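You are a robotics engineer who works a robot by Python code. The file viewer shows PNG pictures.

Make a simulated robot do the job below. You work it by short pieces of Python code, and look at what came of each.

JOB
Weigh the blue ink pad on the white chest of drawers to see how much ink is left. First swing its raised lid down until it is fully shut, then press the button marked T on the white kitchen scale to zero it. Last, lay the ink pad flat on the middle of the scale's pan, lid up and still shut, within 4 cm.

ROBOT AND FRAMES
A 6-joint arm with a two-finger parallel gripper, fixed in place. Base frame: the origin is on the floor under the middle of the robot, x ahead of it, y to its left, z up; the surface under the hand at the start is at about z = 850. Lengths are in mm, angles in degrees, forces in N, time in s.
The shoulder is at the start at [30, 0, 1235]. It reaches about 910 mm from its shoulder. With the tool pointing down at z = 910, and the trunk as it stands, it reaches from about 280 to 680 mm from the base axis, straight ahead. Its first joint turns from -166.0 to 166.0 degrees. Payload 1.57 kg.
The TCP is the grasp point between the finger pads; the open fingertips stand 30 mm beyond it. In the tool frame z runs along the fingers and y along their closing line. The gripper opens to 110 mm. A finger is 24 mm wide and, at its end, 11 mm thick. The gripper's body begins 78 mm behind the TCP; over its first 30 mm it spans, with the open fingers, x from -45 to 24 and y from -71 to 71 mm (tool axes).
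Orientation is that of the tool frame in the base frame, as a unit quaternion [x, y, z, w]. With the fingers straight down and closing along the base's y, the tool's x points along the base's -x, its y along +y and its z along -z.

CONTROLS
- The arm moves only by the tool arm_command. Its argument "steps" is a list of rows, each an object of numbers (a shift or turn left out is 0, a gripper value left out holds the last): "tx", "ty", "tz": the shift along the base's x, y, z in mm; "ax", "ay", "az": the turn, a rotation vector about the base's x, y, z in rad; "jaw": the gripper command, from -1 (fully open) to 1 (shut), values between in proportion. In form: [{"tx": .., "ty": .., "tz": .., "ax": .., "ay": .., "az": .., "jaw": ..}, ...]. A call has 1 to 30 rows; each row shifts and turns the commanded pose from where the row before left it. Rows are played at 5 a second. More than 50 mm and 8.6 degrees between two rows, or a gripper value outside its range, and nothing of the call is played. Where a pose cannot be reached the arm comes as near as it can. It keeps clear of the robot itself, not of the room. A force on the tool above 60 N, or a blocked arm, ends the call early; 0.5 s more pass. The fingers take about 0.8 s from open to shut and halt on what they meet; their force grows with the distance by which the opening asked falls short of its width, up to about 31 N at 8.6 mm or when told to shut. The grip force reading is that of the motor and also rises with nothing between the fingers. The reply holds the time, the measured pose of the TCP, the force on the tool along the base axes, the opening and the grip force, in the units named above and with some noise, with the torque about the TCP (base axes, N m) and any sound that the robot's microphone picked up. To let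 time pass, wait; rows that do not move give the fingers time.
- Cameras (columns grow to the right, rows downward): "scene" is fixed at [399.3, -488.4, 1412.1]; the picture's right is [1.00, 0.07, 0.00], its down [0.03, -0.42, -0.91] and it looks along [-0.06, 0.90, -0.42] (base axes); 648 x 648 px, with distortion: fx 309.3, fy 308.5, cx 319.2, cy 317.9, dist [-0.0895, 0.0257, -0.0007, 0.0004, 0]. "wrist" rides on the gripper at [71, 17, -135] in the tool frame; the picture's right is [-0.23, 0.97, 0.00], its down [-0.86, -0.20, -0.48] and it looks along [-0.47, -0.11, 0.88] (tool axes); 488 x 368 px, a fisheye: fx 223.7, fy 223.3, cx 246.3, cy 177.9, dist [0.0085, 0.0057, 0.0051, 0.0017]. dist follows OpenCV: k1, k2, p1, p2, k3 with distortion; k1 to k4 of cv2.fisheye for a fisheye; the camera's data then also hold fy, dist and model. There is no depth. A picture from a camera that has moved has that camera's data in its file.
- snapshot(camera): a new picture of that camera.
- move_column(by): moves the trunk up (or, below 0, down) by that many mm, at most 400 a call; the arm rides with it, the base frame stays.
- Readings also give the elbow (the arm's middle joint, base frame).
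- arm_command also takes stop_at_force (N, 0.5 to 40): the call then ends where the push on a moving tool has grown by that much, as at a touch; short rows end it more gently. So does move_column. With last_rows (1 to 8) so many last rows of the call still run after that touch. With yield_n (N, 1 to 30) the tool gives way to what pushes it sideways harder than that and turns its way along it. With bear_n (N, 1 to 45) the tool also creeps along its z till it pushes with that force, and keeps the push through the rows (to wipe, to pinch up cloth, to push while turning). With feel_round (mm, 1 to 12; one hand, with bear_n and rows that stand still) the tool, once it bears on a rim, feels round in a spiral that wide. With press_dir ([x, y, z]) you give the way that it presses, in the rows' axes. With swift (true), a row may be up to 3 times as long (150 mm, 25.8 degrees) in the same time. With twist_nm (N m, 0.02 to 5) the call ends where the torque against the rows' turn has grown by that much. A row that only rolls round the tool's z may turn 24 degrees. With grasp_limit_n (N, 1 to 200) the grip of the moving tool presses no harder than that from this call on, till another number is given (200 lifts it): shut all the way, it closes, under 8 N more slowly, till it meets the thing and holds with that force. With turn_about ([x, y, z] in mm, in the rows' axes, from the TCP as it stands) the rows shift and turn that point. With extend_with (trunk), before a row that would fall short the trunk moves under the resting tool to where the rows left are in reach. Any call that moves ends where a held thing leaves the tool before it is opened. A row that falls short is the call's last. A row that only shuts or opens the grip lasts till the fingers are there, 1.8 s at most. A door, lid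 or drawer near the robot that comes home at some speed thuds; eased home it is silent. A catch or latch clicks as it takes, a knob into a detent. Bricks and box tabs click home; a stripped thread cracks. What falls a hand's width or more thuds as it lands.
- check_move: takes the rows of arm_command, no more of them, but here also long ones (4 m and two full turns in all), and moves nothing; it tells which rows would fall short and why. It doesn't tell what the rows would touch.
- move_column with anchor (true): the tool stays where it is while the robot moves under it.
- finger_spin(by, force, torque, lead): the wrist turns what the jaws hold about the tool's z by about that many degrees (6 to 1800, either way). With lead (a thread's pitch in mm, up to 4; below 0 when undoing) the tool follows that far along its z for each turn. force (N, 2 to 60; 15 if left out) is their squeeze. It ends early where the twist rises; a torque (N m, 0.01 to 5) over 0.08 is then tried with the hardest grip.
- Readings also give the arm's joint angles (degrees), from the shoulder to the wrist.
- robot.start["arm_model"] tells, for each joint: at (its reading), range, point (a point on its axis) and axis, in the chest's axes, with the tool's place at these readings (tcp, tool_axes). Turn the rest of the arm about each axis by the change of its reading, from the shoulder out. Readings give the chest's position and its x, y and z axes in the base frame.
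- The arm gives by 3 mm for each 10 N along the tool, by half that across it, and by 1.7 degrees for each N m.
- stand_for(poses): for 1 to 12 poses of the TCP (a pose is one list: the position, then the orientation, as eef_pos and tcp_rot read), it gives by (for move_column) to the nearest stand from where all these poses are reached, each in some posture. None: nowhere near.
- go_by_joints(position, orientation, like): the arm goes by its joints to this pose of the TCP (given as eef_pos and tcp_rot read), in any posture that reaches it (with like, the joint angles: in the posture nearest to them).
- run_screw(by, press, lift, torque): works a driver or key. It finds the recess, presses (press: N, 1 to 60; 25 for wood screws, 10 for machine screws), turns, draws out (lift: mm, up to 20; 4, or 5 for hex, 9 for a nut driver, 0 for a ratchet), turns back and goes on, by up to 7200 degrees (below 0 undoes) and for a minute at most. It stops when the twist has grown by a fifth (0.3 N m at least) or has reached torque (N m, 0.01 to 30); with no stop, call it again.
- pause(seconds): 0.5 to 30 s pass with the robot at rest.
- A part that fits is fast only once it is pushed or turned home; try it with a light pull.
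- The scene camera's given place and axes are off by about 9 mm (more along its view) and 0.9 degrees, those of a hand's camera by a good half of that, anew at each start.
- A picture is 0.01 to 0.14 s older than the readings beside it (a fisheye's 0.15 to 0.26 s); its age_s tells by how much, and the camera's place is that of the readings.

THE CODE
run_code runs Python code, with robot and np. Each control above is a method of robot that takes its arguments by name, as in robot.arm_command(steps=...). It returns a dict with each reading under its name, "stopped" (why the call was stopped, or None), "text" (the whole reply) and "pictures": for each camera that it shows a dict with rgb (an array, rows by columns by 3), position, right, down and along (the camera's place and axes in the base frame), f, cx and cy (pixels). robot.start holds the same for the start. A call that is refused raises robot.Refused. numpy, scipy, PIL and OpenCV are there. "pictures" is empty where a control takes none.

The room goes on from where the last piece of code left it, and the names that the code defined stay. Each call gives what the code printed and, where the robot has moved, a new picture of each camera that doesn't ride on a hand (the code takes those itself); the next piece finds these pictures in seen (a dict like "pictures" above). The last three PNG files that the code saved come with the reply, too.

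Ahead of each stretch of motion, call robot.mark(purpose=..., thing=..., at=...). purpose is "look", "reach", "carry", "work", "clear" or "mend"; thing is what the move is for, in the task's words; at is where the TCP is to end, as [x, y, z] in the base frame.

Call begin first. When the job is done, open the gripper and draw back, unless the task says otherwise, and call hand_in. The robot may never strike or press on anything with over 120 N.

Request:
begin()

```text
The code runs in /workdir/runs/start0.
t: 0.0
eef_pos: [520.6, -152.3, 1103.4]
tcp_rot: [0.0, 1.0, 0.0, 0.0]
ft_force: [0.3, -0.3, -0.2]
wrist_torque: [-0.03, -0.02, 0.0]
gripper_width: 110.1
grasp_force: 0.0
joint angles: [17.2, 35.7, 0.0, 88.1, -18.0, 65.9, -35.2]
elbow: [246.0, -66.3, 1493.9]
trunk travel left (down, up): [-229.0, 361.0]
chest position: [0.5, -0.1, 1236.1]
chest axes: [[1.0, 0.0, 0.0], [0.0, 1.0, 0.0], [0.0, 0.0, 1.0]]
at 0 s; pictures: scene
```

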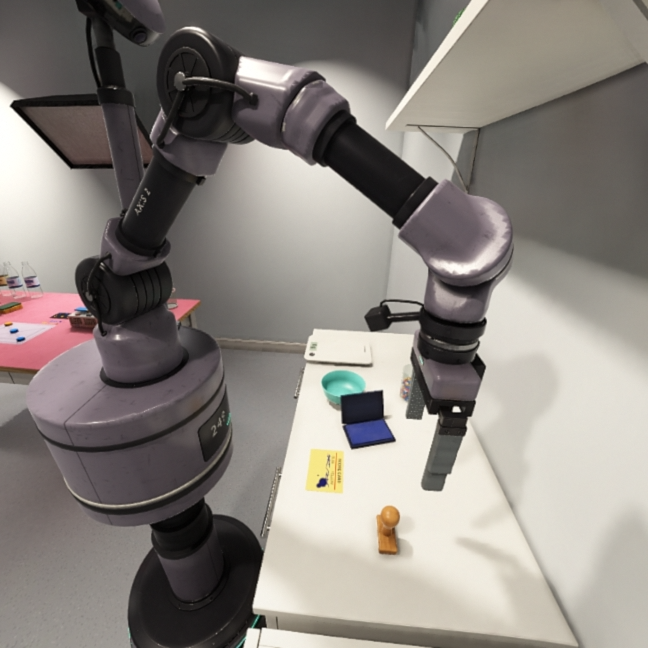

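```python
from PIL import Image
import cv2
print(robot.start.keys())
print(robot.start['arm_model'])
s=robot.snapshot(camera='scene'); w=robot.snapshot(camera='wrist')
S=s['pictures']['scene']; W=w['pictures']['wrist']
print({k:v for k,v in S.items() if k!='rgb'})
print({k:v for k,v in W.items() if k!='rgb'})
Image.fromarray(S['rgb']).crop((280,310,460,490)).resize((1080,1080),Image.BICUBIC).save('s.png')
Image.fromarray(W['rgb']).resize((1220,920),Image.BICUBIC).save('w.png')
```

```text
dict_keys(['stopped', 'text', 't', 'eef_pos', 'tcp_rot', 'ft_force', 'wrist_torque', 'gripper_width', 'grasp_force', 'joint angles', 'elbow', 'trunk travel left (down, up)', 'chest position', 'chest axes', 'pictures', 'arm_model'])
{'at': [17.25, 35.71, 0.0, 88.07, -17.97, 65.92, -35.21], 'range': [[-164.0, 164.0], [-84.0, 118.0], [0.0, 0.0], [2.0, 147.0], [-164.0, 164.0], [-164.0, 164.0], [-172.0, 172.0]], 'point': [[30.0, 0.0, -161.9], [30.0, 0.0, 0.0], [87.4, -17.8, 83.6], [249.6, -68.2, 257.4], [349.5, -99.2, 231.3], [520.5, -152.3, 111.5], [520.5, -152.3, 41.5]], 'axis': [[0.0, 0.0, -1.0], [0.2965, 0.955, 0.0], [0.0, 0.0, 0.0], [0.2965, 0.955, 0.0], [0.7938, -0.2464, -0.556], [0.4994, 0.7074, -0.5002], [0.0, 0.0, -1.0]], 'slides': [False, False, False, False, False, False, False], 'tcp': [520.5, -152.3, -131.5], 'tool_axes': [[-1.0, 0.0, 0.0], [0.0, 1.0, 0.0], [0.0, 0.0, -1.0]]}
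{'position': array([ 399.3, -488.4, 1412.1]), 'right': array([0.9979, 0.0655, 0.    ]), 'down': array([ 0.0276, -0.4207, -0.9068]), 'along': array([-0.0594,  0.9048, -0.4216]), 'f': 309.3, 'cx': 319.2, 'cy': 317.9, 'fy': 308.5, 'dist': array([-0.0895,  0.0257, -0.0007,  0.0004,  0.    ]), 'model': 'radial', 'age_s': 0.038}
{'position': array([ 450.2, -134.2, 1238.6]), 'right': array([2.260e-01, 9.741e-01, 7.000e-04]), 'down': array([ 0.855 , -0.1988,  0.4789]), 'along': array([ 0.4667, -0.1077, -0.8779]), 'f': 223.7, 'cx': 246.3, 'cy': 177.9, 'fy': 223.3, 'dist': array([0.0085, 0.0057, 0.0051, 0.0017]), 'model': 'fisheye', 'age_s': 0.209}
at 0 s; pictures: s.png, w.png
```

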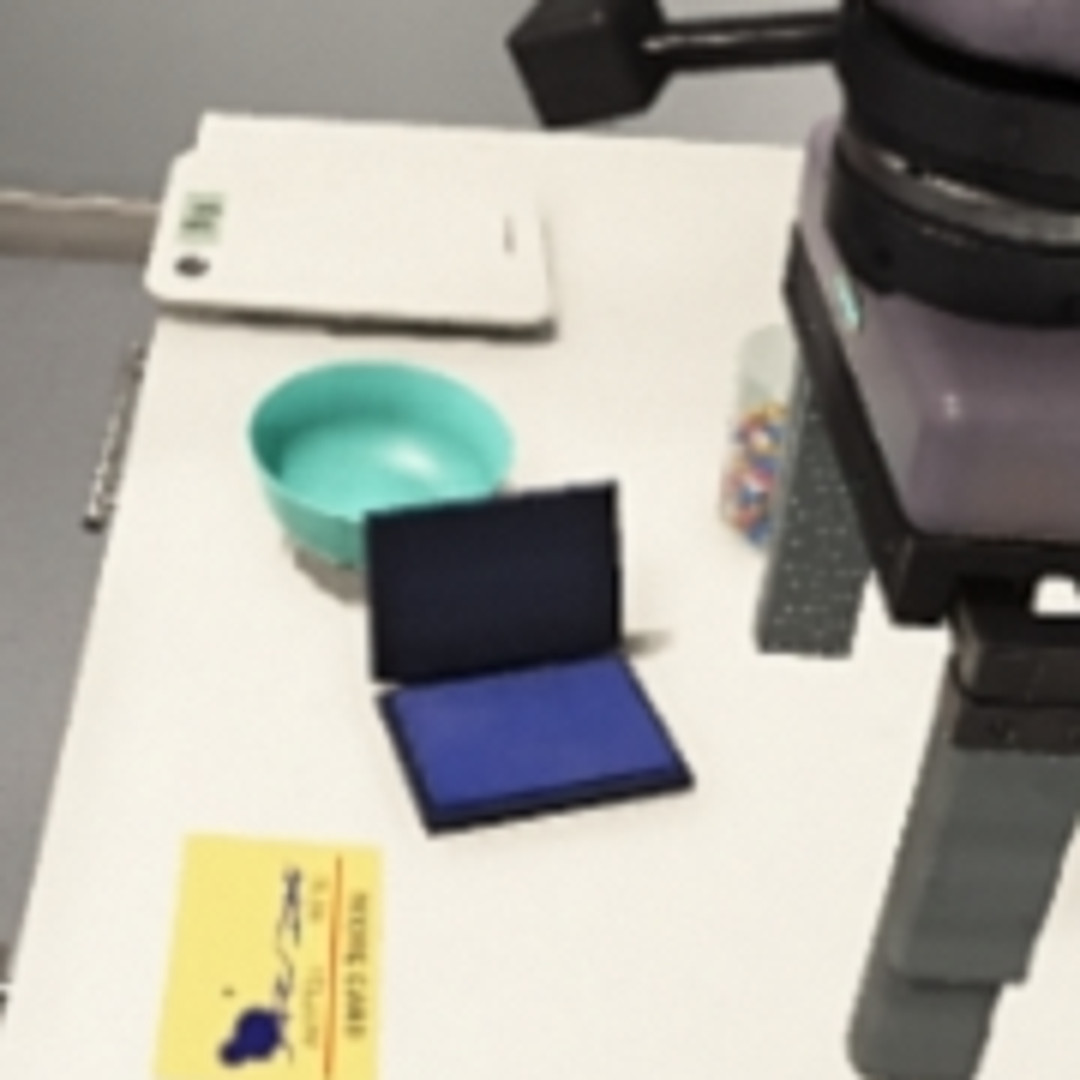

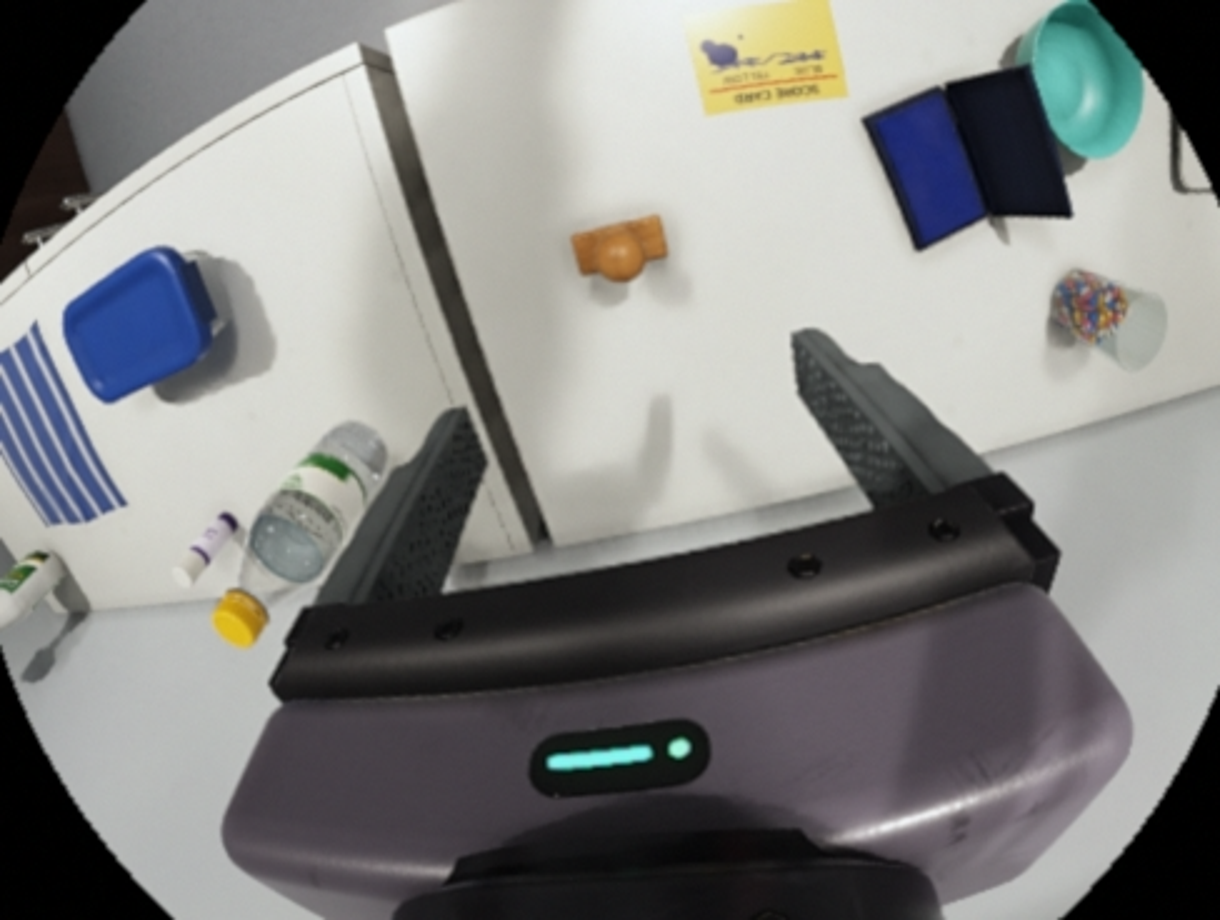

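```python
from scipy.spatial.transform import Rotation as Rot
def Kd(P):
    return np.array([[P['f'],0,P['cx']],[0,P['fy'],P['cy']],[0,0,1.]]), np.array(P['dist'],float)
def Rc(P): return np.array([P['right'],P['down'],P['along']],float)
def ray(P,u,v):
    K,d=Kd(P); p=np.array([[[u,v]]],float)
    if P['model']=='fisheye': n=cv2.fisheye.undistortPoints(p,K,d)[0,0]
    else: n=cv2.undistortPoints(p,K,d)[0,0]
    r=Rc(P).T@np.array([n[0],n[1],1]); return r/np.linalg.norm(r)
def onz(P,u,v,z):
    r=ray(P,u,v); o=np.array(P['position']); return o+r*(z-o[2])/r[2]
def proj(P,X):
    K,d=Kd(P); X=np.atleast_2d(np.array(X,float)); c=(X-np.array(P['position']))@Rc(P).T
    if P['model']=='fisheye': p,_=cv2.fisheye.projectPoints(c.reshape(-1,1,3),np.zeros(3),np.zeros(3),K,d)
    else: p,_=cv2.projectPoints(c.reshape(-1,1,3),np.zeros(3),np.zeros(3),K,d)
    return p.reshape(-1,2)
def tri(obs):
    A=np.zeros((3,3));b=np.zeros(3);L=[]
    for P,u,v in obs:
        r=ray(P,u,v);M=np.eye(3)-np.outer(r,r);A+=M;b+=M@np.array(P['position']);L.append((M,np.array(P['position'])))
    X=np.linalg.solve(A,b); return X,[float(np.linalg.norm(M@(X-o))) for M,o in L]
def crop(P,box,k,name,gamma=1.0):
    a=P['rgb'] if isinstance(P,dict) else P
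    a=(255*(np.clip(a,0,255)/255.)**gamma).astype(np.uint8)
    Image.fromarray(a).crop(box).resize(((box[2]-box[0])*k,(box[3]-box[1])*k),Image.BICUBIC).save(name)
def uv(box,k,x,y): return (box[0]+(x+.5)/k-.5, box[1]+(y+.5)/k-.5)
def avg(cam,n=6):
    L=[robot.snapshot(camera=cam)['pictures'][cam] for i in range(n)]
    P=dict(L[-1]); P['rgb']=np.mean([l['rgb'].astype(float) for l in L],0); return P
S0=avg('scene');W0=avg('wrist')
np.set_printoptions(precision=1,suppress=True)
crop(S0,(320,370,420,460),10,'s.png',0.6)
crop(W0,(330,0,488,160),7,'w.png',0.6)
crop(S0,(295,320,385,380),12,'s2.png',1.5)
```

```text
at 0 s; pictures: s.png, w.png, s2.png
```

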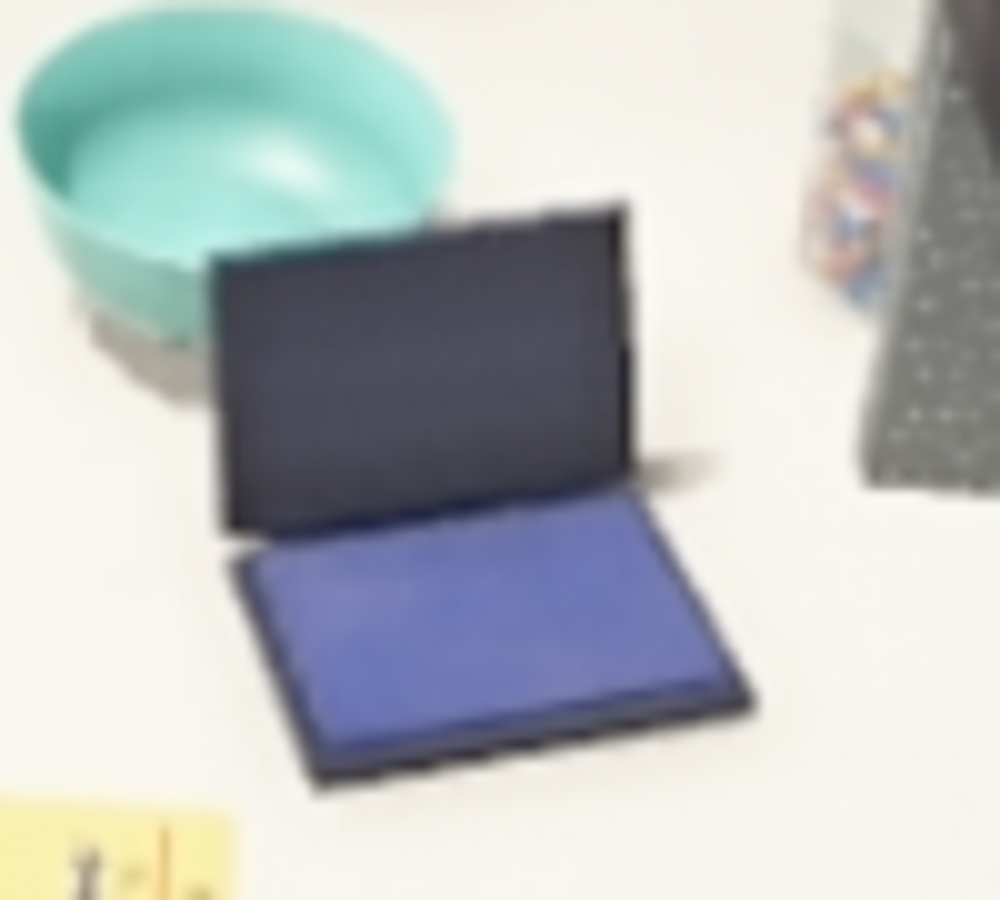

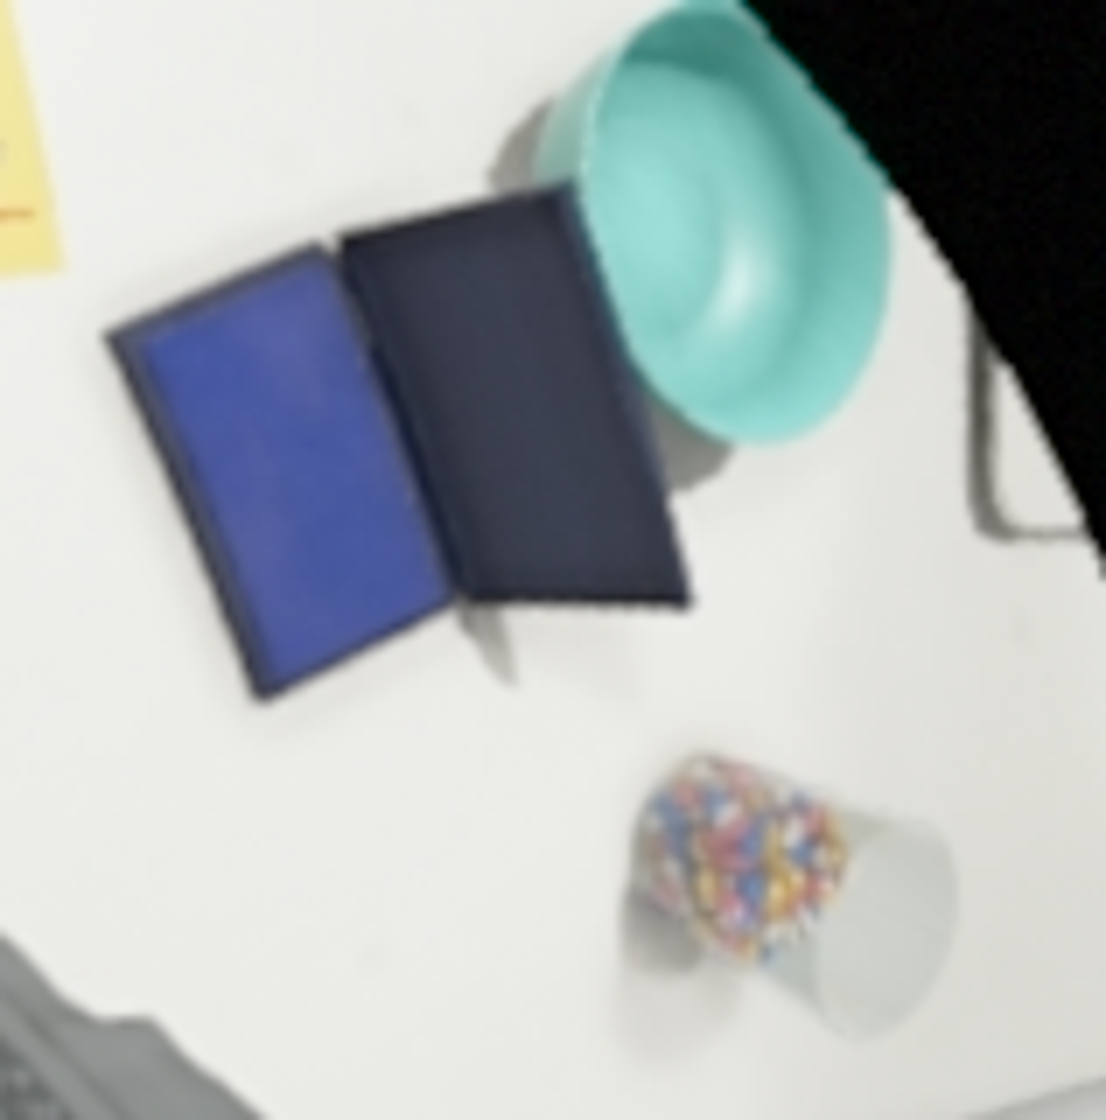

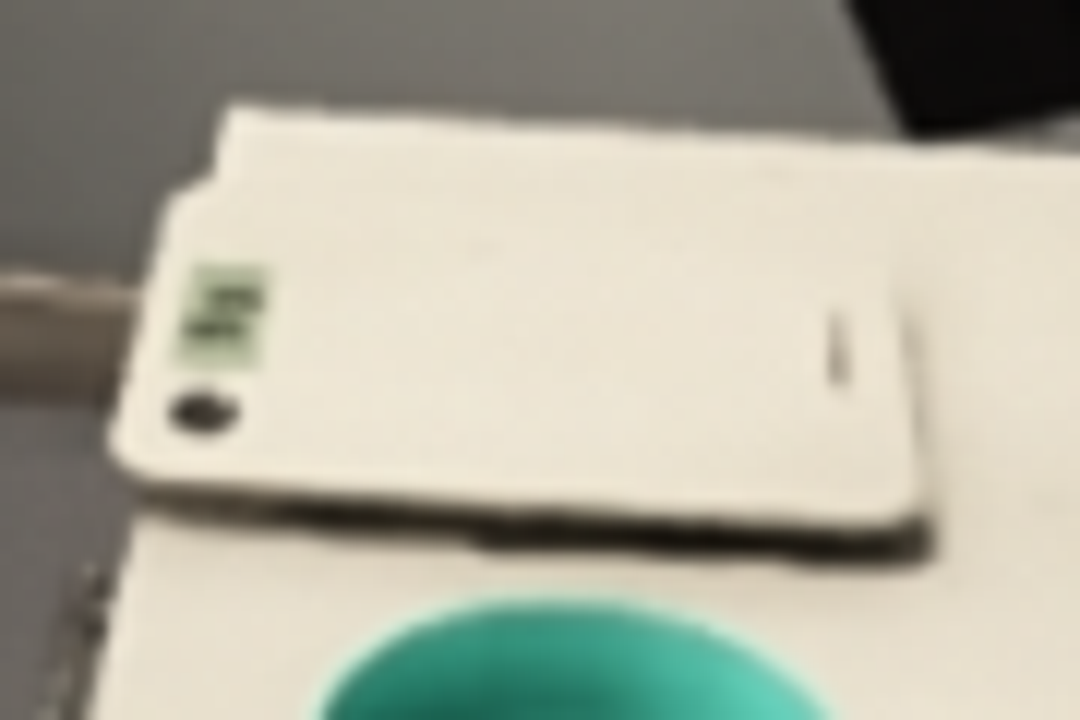

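```python
bs=(320,370,420,460);bw=(330,0,488,160)
pts={'lidTL':((210,258),(572,180)),'lidTR':((628,203),(693,607)),'frontL':((315,795),(104,335)),'frontR':((758,712),(258,703)),
'hingeL':((225,535),(340,238)),'hingeR':((636,480),(462,602)),'baseBL':((228,562),(318,242))}
for k,(a,b) in pts.items():
    X,e=tri([(S0,*uv(bs,10,*a)),(W0,*uv(bw,7,*b))]); print(k,X,np.round(e,1), onz(S0,*uv(bs,10,*a),850),onz(W0,*uv(bw,7,*b),850))
# card corners
for a,b in [((343.3,451),(848/2.5,96/2.5)),((342.5,492.5),(706/2.5,114/2.5))]:
    print('card',tri([(S0,*a),(W0,*b)]),onz(S0,*a,850),onz(W0,*b,850))
b2=(295,320,385,380)
for k,a in {'btn':(203,412),'disp':(220,315),'c1':(100,470),'c2':(925,525),'c3':(885,230),'c4':(175,185)}.items():
    print(k,onz(S0,*uv(b2,12,*a),870))
for a in [(20,110),(455,140),(230,8),(230,262)]:
    print('bowl',onz(S0,*uv(bs,10,*a),900))
for a in [(585,200),(890,250),(760,443),(700,0)]:
    print('bowl',onz(W0,*uv(bw,7,*a),900))
print('glass',onz(W0,*uv(bw,7,700,840),850),onz(W0,*uv(bw,7,885,930),950))
```

```text
lidTL [410.6 174.2 877.2] [3.1 3.1] [413.9 205.2 850. ] [404.6 199.5 850. ]
lidTR [533.3 242.4 845.7] [2.1 2.1] [534.4 236.8 850. ] [530.3 238.2 850. ]
frontL [443.   69.4 789.8] [0.1 0.1] [438.7  15.4 850. ] [444.   42.1 850. ]
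frontR [562.4 114.3 777.7] [0.6 0.6] [543.2  45.5 850. ] [545.4  75.3 850. ]
hingeL [419.  146.6 802.8] [0.8 0.8] [418.1  97.  850. ] [421.6 116.4 850. ]
hingeR [536.7 192.7 785.3] [1. 1.] [523.4 122.4 850. ] [523.4 146.  850. ]
baseBL [419.8 141.6 797.8] [1. 1.] [418.9  87.7 850. ] [422.6 109.3 850. ]
card (array([423.5,  60.3, 791.7]), [0.12762492635489964, 0.1276249263549331]) [421.1   8.8 850. ] [427.1  34.9 850. ]
card (array([422.9, -58. , 796.2]), [1.5957993568217292, 1.5957993568217863]) [419.4 -95.2 850. ] [427.6 -67.5 850. ]
btn [315.9 389.2 870. ]
disp [316.1 443.  870. ]
c1 [290.7 357.6 870. ]
c2 [511.1 344.5 870. ]
c3 [513. 507. 870.]
c4 [295.4 522.1 870. ]
bowl [360.3 203.5 900. ]
bowl [478.6 197.2 900. ]
bowl [417.9 256.2 900. ]
bowl [417.7 142.3 900. ]
bowl [415.3 160.1 900. ]
bowl [423.1 275.7 900. ]
bowl [476.8 217.5 900. ]
bowl [361.4 209.3 900. ]
glass [605.3 245.1 850. ] [598.  224.3 950. ]
at 0 s; pictures: none, as the robot has not moved
```

```python
from PIL import ImageDraw
def overlay(P,box,k,name,pts,gamma=1.0,lines=()):
    crop(P,box,k,name,gamma); im=Image.open(name); d=ImageDraw.Draw(im)
    f=lambda p:((p[0]-box[0]+.5)*k-.5,(p[1]-box[1]+.5)*k-.5)
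    if len(pts):
      for p in proj(P,pts):
        x,y=f(p); d.ellipse((x-3,y-3,x+3,y+3),fill=(255,0,0))
    for L in lines:
        L=np.array(L,float); Q=np.concatenate([np.linspace(L[i],L[i+1],10) for i in range(len(L)-1)])
        d.line([f(p) for p in proj(P,Q)],fill=(255,0,0),width=1)
    im.save(name)
p0=np.array(s['eef_pos']);R0=Rot.from_quat(s['tcp_rot']).as_matrix()
print(s['eef_pos'],s['tcp_rot'])
tips=[p0+R0@np.array([x,y,30]) for x in(-12,12) for y in(-66,-55,55,66)]
overlay(S0,(385,370,485,500),8,'s.png',tips,0.7)
overlay(W0,(140,100,400,240),5,'w.png',tips,0.7)
```

```text
Traceback (most recent call last):
  File "code4", line 13, in <module>
    p0=np.array(s['eef_pos']);R0=Rot.from_quat(s['tcp_rot']).as_matrix()
                ~^^^^^^^^^^^
KeyError: 'eef_pos'
at 0 s; pictures: none, as the robot has not moved
```

```python
print(s.keys(), s['text'])
cur=robot.start
p0=np.array(cur['eef_pos']);R0=Rot.from_quat(cur['tcp_rot']).as_matrix()
tips=[p0+R0@np.array([x,y,30]) for x in(-12,12) for y in(-66,-55,55,66)]
overlay(S0,(385,370,485,500),8,'s.png',tips,0.7)
overlay(W0,(140,100,400,240),5,'w.png',tips,0.7)
```

```text
dict_keys(['stopped', 'text', 'taken', 'pictures']) taken
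at 0 s; pictures: s.png, w.png
```

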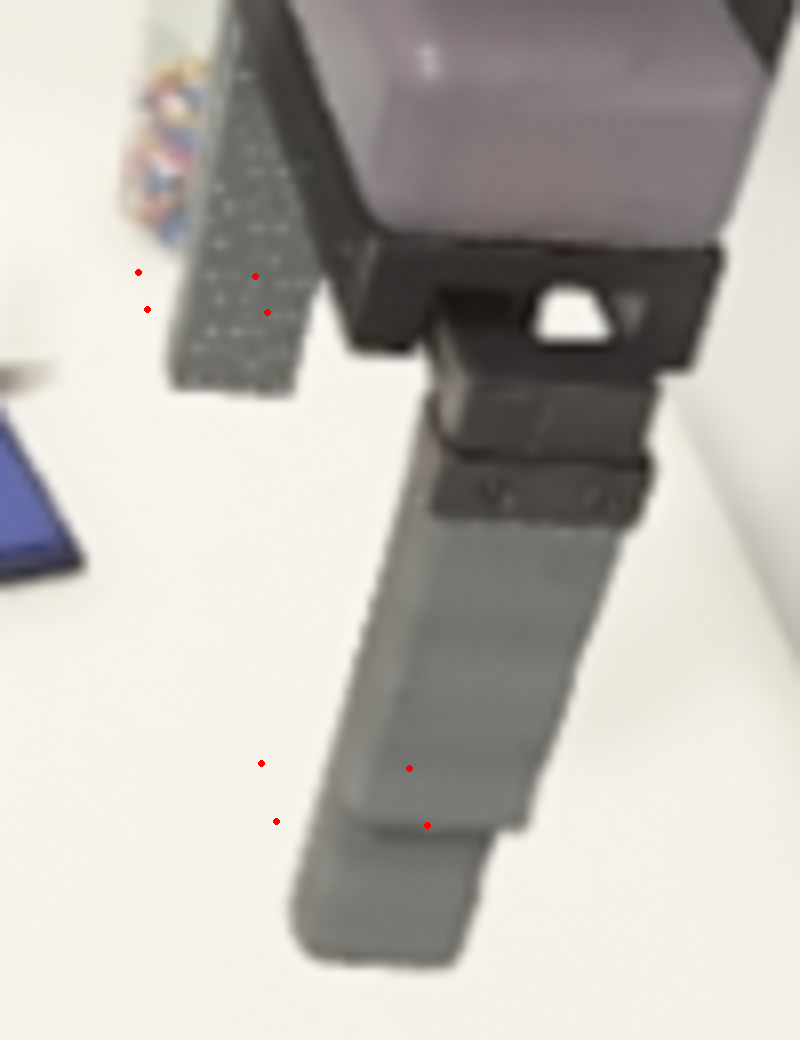

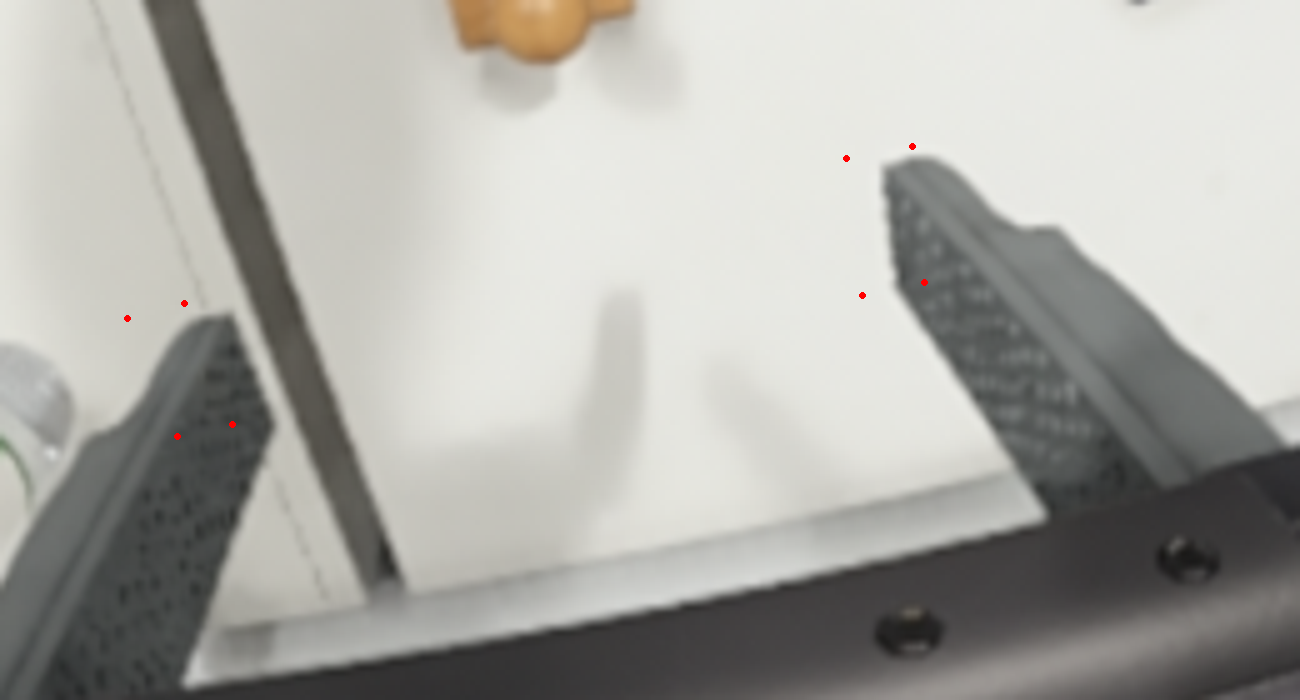

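```python
from scipy.optimize import least_squares
def pose(r): return np.array(r['eef_pos'],float),Rot.from_quat(r['tcp_rot']).as_matrix()
def corr(P,c):
    # c: shift (cam axes, mm), rot (cam axes, deg)
    Q=dict(P);R=Rc(P).T
    Q['position']=np.array(P['position'])+R@c[:3]
    R2=R@Rot.from_rotvec(np.radians(c[3:6])).as_matrix()
    Q['right'],Q['down'],Q['along']=R2.T; return Q
views={'S0':S0,'W0':W0}
obs=[] # view,name,u,v,sigma
for k,(a,b) in pts.items():
    obs+= [('S0',k,*uv(bs,10,*a),.6),('W0',k,*uv(bw,7,*b),.6)]
known=[]
bf=(385,370,485,500);bg=(140,100,400,240)
T=lambda v:p0+R0@np.array(v,float)
known+=[('S0',T((11,55,30)),*uv(bf,8,172,388),.8),('S0',T((-11,55,30)),*uv(bf,8,294,394),.8),('S0',T((0,-64,29)),*uv(bf,8,382,966),1.2)]
known+=[('W0',T((11,-55,30)),*uv(bg,5,232,315),1),('W0',T((-11,-55,30)),*uv(bg,5,273,425),1),('W0',T((11,55,30)),*uv(bg,5,884,167),1),('W0',T((-11,55,30)),*uv(bg,5,897,287),1)]
crop(S0,(240,430,420,630),5,'s.png')
crop(W0,(140,0,350,130),6,'w.png')
```

```text
at 0 s; pictures: s.png, w.png
```

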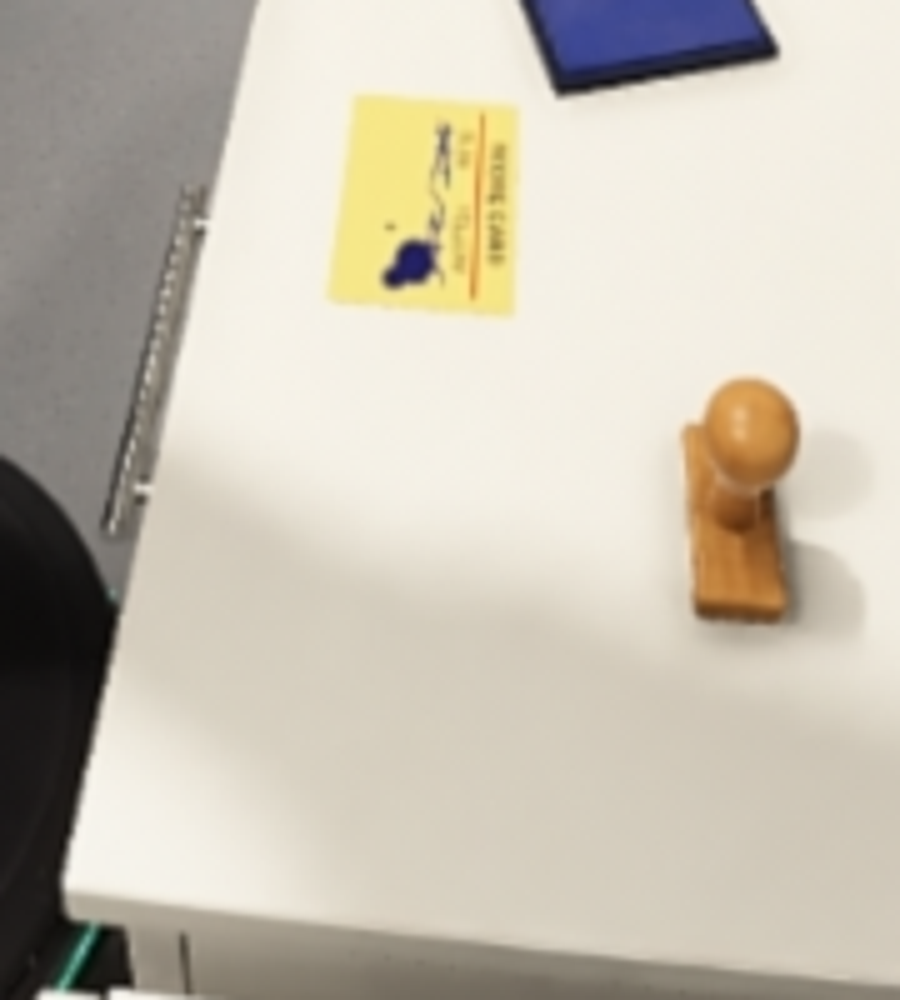

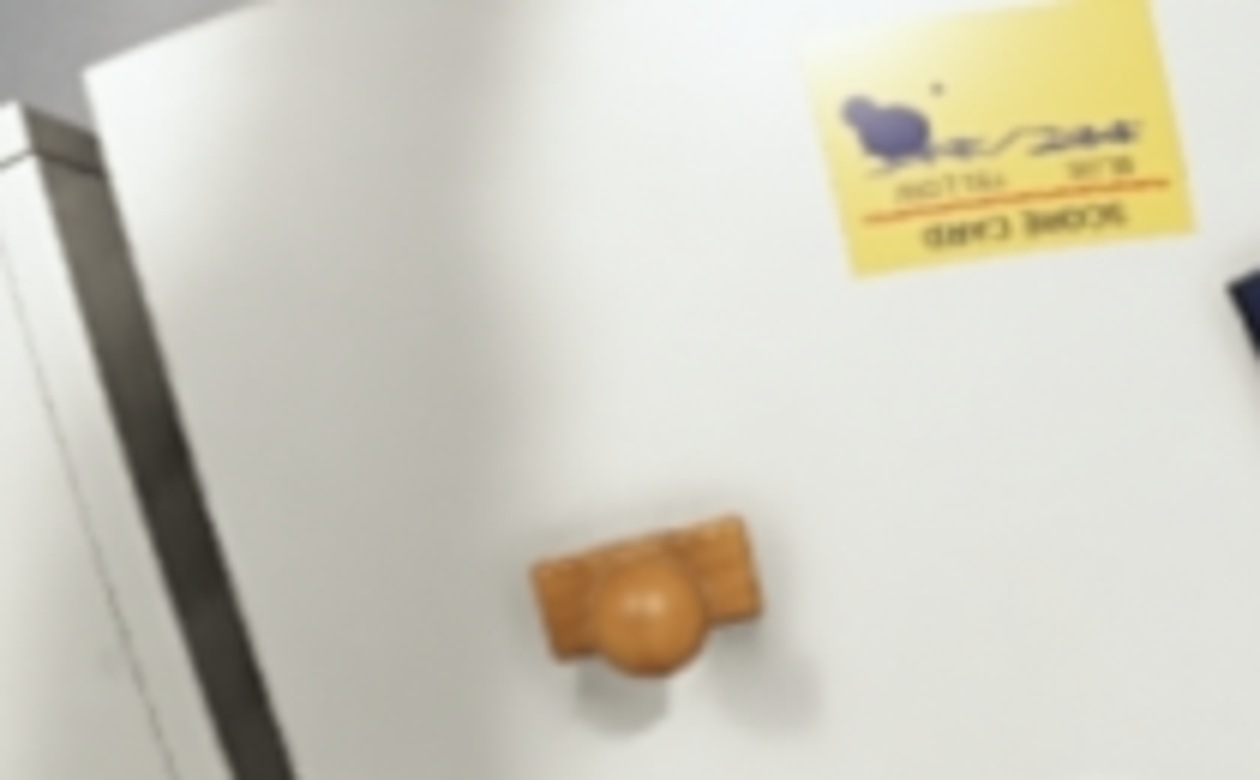

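```python
b3=(240,430,420,630);b4=(140,0,350,130)
for k,a,b in [('cardA',(520,105),(1196,231)),('cardB',(514,318),(856,278)),('dot',(391,227),(937,90)),('tcorner',(62,885),(82,73)),('knob',(752,430),(649,620)),('cardC',(328,300),(802,42))]:
    obs+=[('S0',k,*uv(b3,5,*a),.5),('W0',k,*uv(b4,6,*b),.5)]
ontable=['cardA','cardB','dot','tcorner','cardC']
def BA(zs=10,verbose=True):
    names=sorted({o[1] for o in obs})
    x0=[np.zeros(12),[850.]]
    for n in names:
        o=[q for q in obs if q[1]==n][-1]; x0.append(onz(views[o[0]],o[2],o[3],860))
    x0=np.concatenate(x0)
    def res(x):
        V={k:corr(P,x[:6] if k[0]=='S' else x[6:12]) for k,P in views.items()}
        X={n:x[13+3*i:16+3*i] for i,n in enumerate(names)}
        r=[x[:3]/[6,6,10],x[3:6]/.6,x[6:9]/[3.5,3.5,5],x[9:12]/.35,[(x[12]-850)/zs]]
        r+=[[(X[n][2]-x[12])/.3] for n in ontable if n in X]
        r+=[(proj(V[v],X[n])[0]-(a,b))/sg for v,n,a,b,sg in obs]
        r+=[(proj(V[v],Y)[0]-(a,b))/sg for v,Y,a,b,sg in known]
        return np.concatenate(r)
    o=least_squares(res,x0,loss='soft_l1',f_scale=2);x=o.x
    sd=np.sqrt(np.diag(np.linalg.inv(o.jac.T@o.jac)))
    X={n:x[13+3*i:16+3*i] for i,n in enumerate(names)}
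    if verbose:
        print('cs',np.round(x[:6],2).tolist(),'cw',np.round(x[6:12],2).tolist(),'z',x[12],sd[12],'cost',o.cost,'maxres',abs(o.fun).max())
        for i,n in enumerate(names): print(n,X[n],sd[13+3*i:16+3*i])
    return x[:6],x[6:12],x[12],X
cs,cw,zt,X=BA()
Sc=corr(S0,cs);Wc=corr(W0,cw)
for k,a in {'btn':(203,412),'disp':(220,315),'c1':(100,470),'c2':(925,525),'c3':(885,230),'c4':(175,185)}.items():
    print(k,onz(Sc,*uv(b2,12,*a),zt+20))
for z in (890,900,910):
  print(z,[onz(Sc,*uv(bs,10,*a),z)[:2] for a in [(20,110),(455,140),(230,8),(230,262)]],[onz(Wc,*uv(bw,7,*a),z)[:2] for a in [(585,200),(890,250),(760,443),(700,0)]])
```

```text
cs [5.7, -2.01, 34.11, -0.08, -0.53, -1.49] cw [-5.97, 0.22, -2.42, 0.15, -0.34, 0.53] z 851.4140238994111 5.091127213869404 cost 12.757964231901965 maxres 3.411142213175946
baseBL [422.  102.2 855.2] [2.  6.9 8.8]
cardA [425.4  29.7 851.4] [1.8 3.3 5.1]
cardB [425.5 -73.4 851.4] [1.6 2.  5.1]
cardC [354.3 -72.3 851.4] [2.1 2.1 5.1]
dot [374.9 -38.1 851.4] [2.  2.5 5.1]
frontL [442.6  37.3 850.5] [1.8 4.6 7.3]
frontR [544.1  68.1 852.9] [2.6 5.7 7.8]
hingeL [421.2 106.7 859.4] [2.1 7.1 8.9]
hingeR [521.2 132.  862.5] [ 2.8  8.9 10. ]
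knob [ 500.1 -150.4  913.3] [1.2 1.1 3.6]
lidTL [412.8 135.1 920.9] [2.1 8.8 8.9]
lidTR [515.9 164.5 922.3] [ 3.1 12.6 11.4]
tcorner [ 301.8 -267.2  851.4] [2.8 2.1 5.1]
btn [315.8 394.2 871.4]
disp [315.  446.4 871.4]
c1 [292.1 362.3 871.4]
c2 [506.9 360.2 871.4]
c3 [505.6 519.1 871.4]
c4 [293.6 522.  871.4]
890 [array([360.9, 230.2]), array([478.8, 229.3]), array([417.1, 285.2]), array([419.1, 171.8])] [array([414.2, 165.5]), array([423.6, 285.1]), array([478.6, 224.1]), array([358.9, 217.2])]
900 [array([361.7, 216.7]), array([477.3, 215.8]), array([416.8, 270.7]), array([418.8, 159.5])] [array([415.2, 156.8]), array([424.3, 273. ]), array([477.7, 213.7]), array([361.4, 207. ])]
910 [array([362.6, 203.2]), array([475.8, 202.3]), array([416.5, 256.1]), array([418.5, 147.1])] [array([416.1, 148.1]), array([425. , 260.9]), array([476.8, 203.3]), array([364. , 196.8])]
at 0 s; pictures: none, as the robot has not moved
```

```python
Rdown=Rot.from_quat([0,1,0,0])
def RY(yaw): return Rot.from_euler('z',yaw,degrees=True)*Rdown
def plan(way,R=None,jaw=None,step=35,nmin=4,start=None,jaw_from=0,smooth=True):
    r=start or cur
    p=np.array(r['eef_pos'],float);Ra=Rot.from_quat(r['tcp_rot'])
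    Wp=np.array([p]+[np.array(q,float) for q in way])
    if smooth:
      for it in range(4):
        if len(Wp)>2:
            N=[Wp[0]]
            for i in range(len(Wp)-1):
                if i>0:N.append(.75*Wp[i]+.25*Wp[i+1])
                if i<len(Wp)-2:N.append(.25*Wp[i]+.75*Wp[i+1])
            Wp=np.array(N+[Wp[-1]])
    sl=np.r_[0,np.cumsum(np.linalg.norm(np.diff(Wp,axis=0),axis=1))]
    rv=(R*Ra.inv()).as_rotvec() if R is not None else np.zeros(3)
    n=int(min(30,max(nmin,np.ceil(1.5*sl[-1]/step),np.ceil(1.5*np.degrees(np.linalg.norm(rv))/7.5))))
    t=np.linspace(0,1,n+1);u=3*t**2-2*t**3
    P=np.array([np.interp(u*sl[-1],sl,Wp[:,i]) for i in range(3)]).T
    rows=[]
    for i in range(n):
        d=P[i+1]-P[i];a=rv*(u[i+1]-u[i])
        row=dict(tx=d[0],ty=d[1],tz=d[2],ax=a[0],ay=a[1],az=a[2]);row={k:float(v) for k,v in row.items()}
        if jaw is not None and i>=jaw_from: row['jaw']=float(jaw)
        rows.append(row)
    return rows
def run(rows,**kw):
    global cur
    cur=robot.arm_command(steps=rows,**kw); print(cur['text']); return cur
tgt=[472,180,1003]
rows=plan([tgt],RY(16.5),jaw=1)
print(robot.check_move(steps=rows)['text'])
print(robot.stand_for(poses=[list(map(float,list(p)+list(RY(y).as_quat()))) for p,y in [((480,90,885),16.5),((316,395,900),16.5),((420,440,910),0),((472,180,1003),16.5)]])['text'])
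```

```text
every row is in reach
by: 0.0
at 0 s; pictures: scene
```

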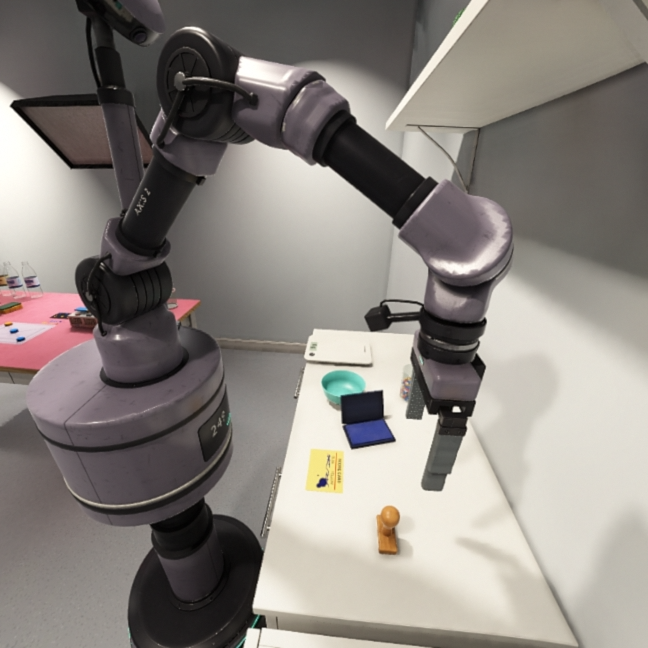

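```python
robot.mark(purpose='reach',thing="ink pad's raised lid",at=tgt)
run(plan([[490,90,1060],tgt],RY(16.5),jaw=1))
r1=cur
robot.snapshot(camera='wrist')
S1=avg('scene');W1=avg('wrist')
crop(W1,(0,0,488,368),3,'w.png',0.7)
crop(S1,(310,320,430,460),8,'s.png',0.7)
```

```text
t: 3.6
eef_pos: [473.4, 181.0, 1002.7]
tcp_rot: [-0.144, 0.99, -0.002, 0.002]
ft_force: [0.0, -0.3, 0.2]
wrist_torque: [-0.03, -0.01, 0.01]
gripper_width: 0.1
grasp_force: 24.2
joint angles: [-22.3, 40.8, 0.0, 100.9, -11.9, 44.4, -5.6]
elbow: [262.6, 94.5, 1470.8]
joints allow a turn about the tool's z of: [180.0, -160.0]
trunk travel left (down, up): [-229.0, 361.0]
chest position: [0.4, 0.1, 1236.1]
chest axes: [[1.0, 0.0, 0.0001], [0.0, 1.0, -0.0002], [-0.0001, 0.0002, 1.0]]
at 4 s; pictures: scene, w.png, s.png
```

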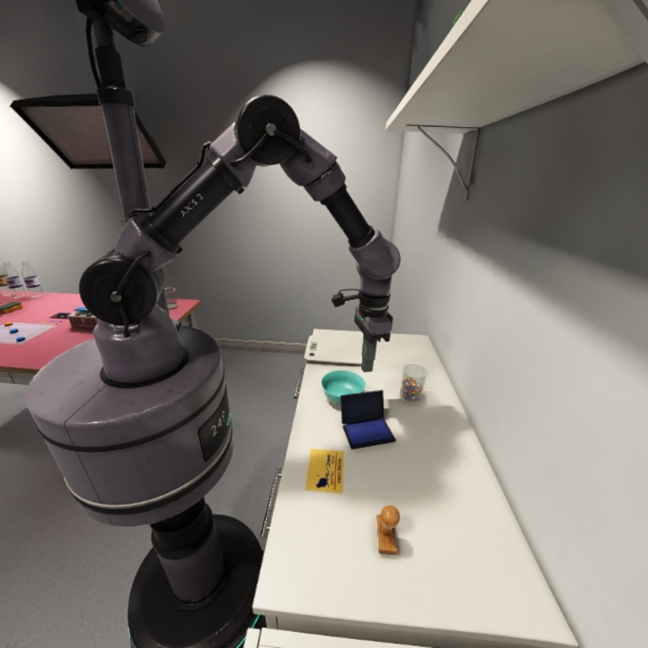

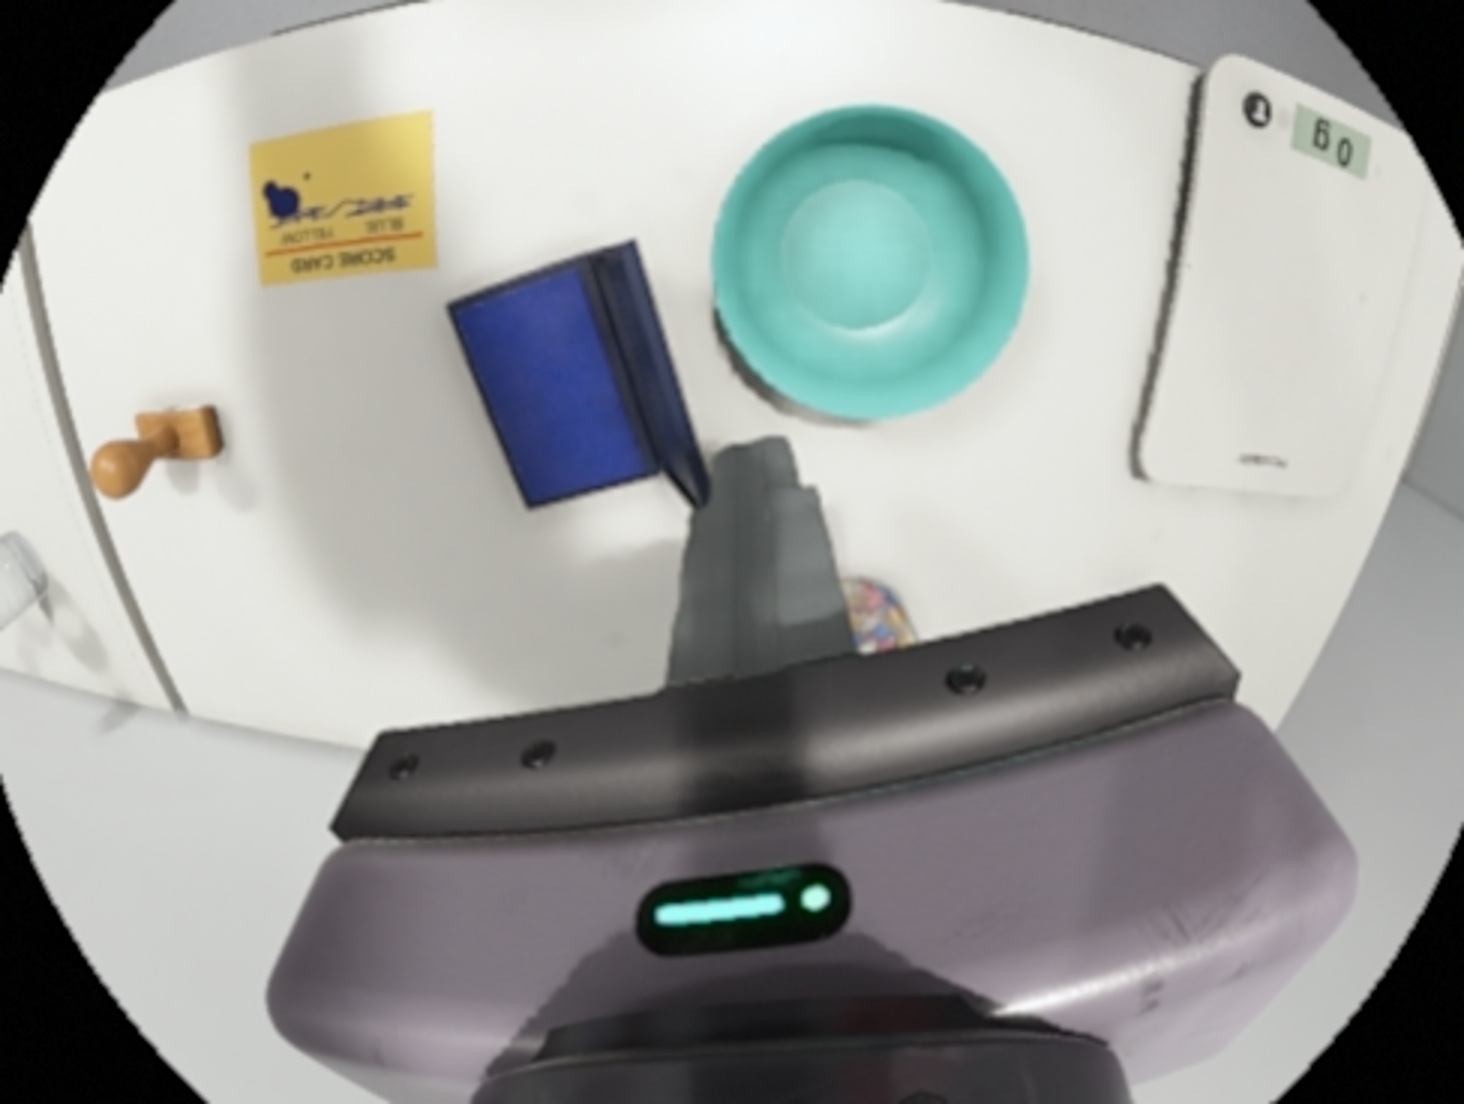

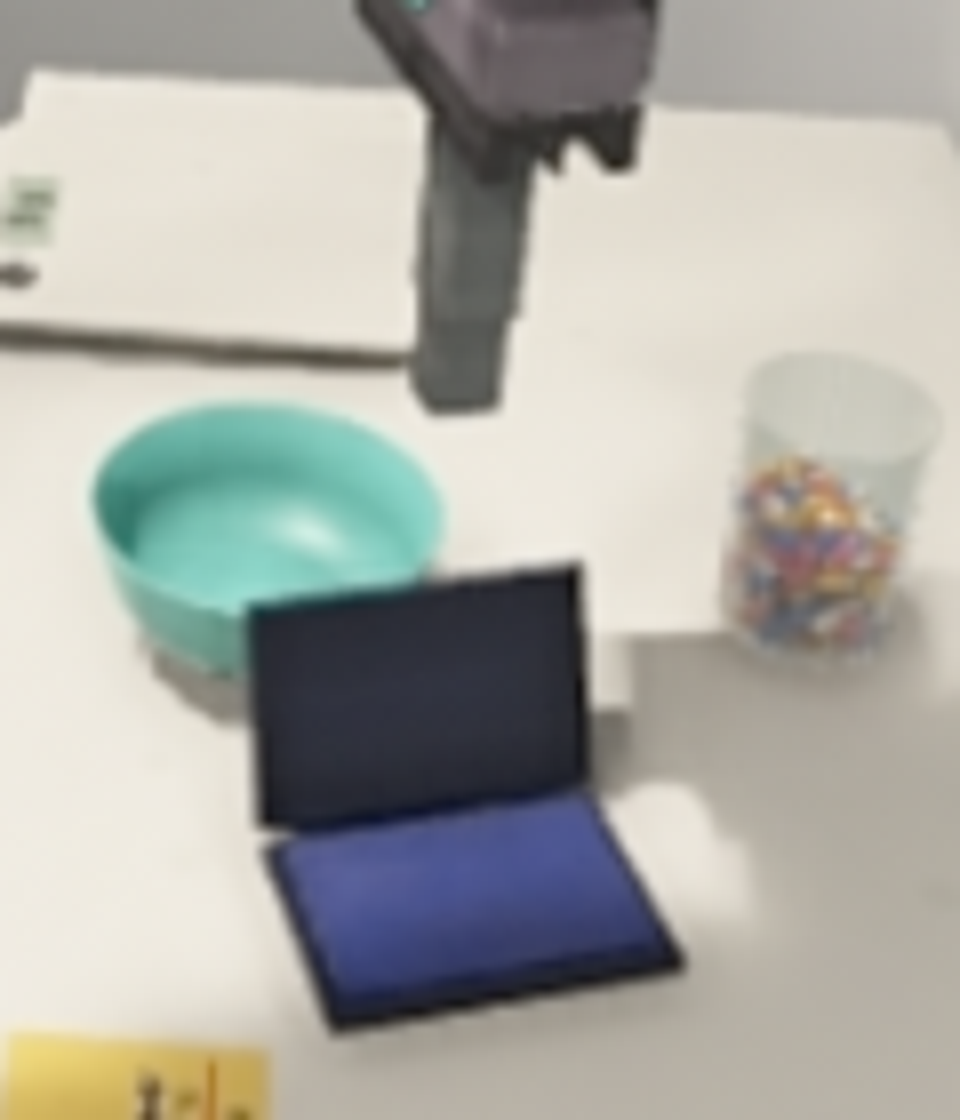

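```python
b5=(140,70,280,180);b6=(20,25,160,175);b7=(370,10,488,175)
crop(W1,b5,9,'w.png',0.5)
crop(W1,b6,7,'w2.png',0.8)
crop(W1,b7,7,'w3.png',1.8)
```

```text
at 4 s; pictures: w.png, w2.png, w3.png
```

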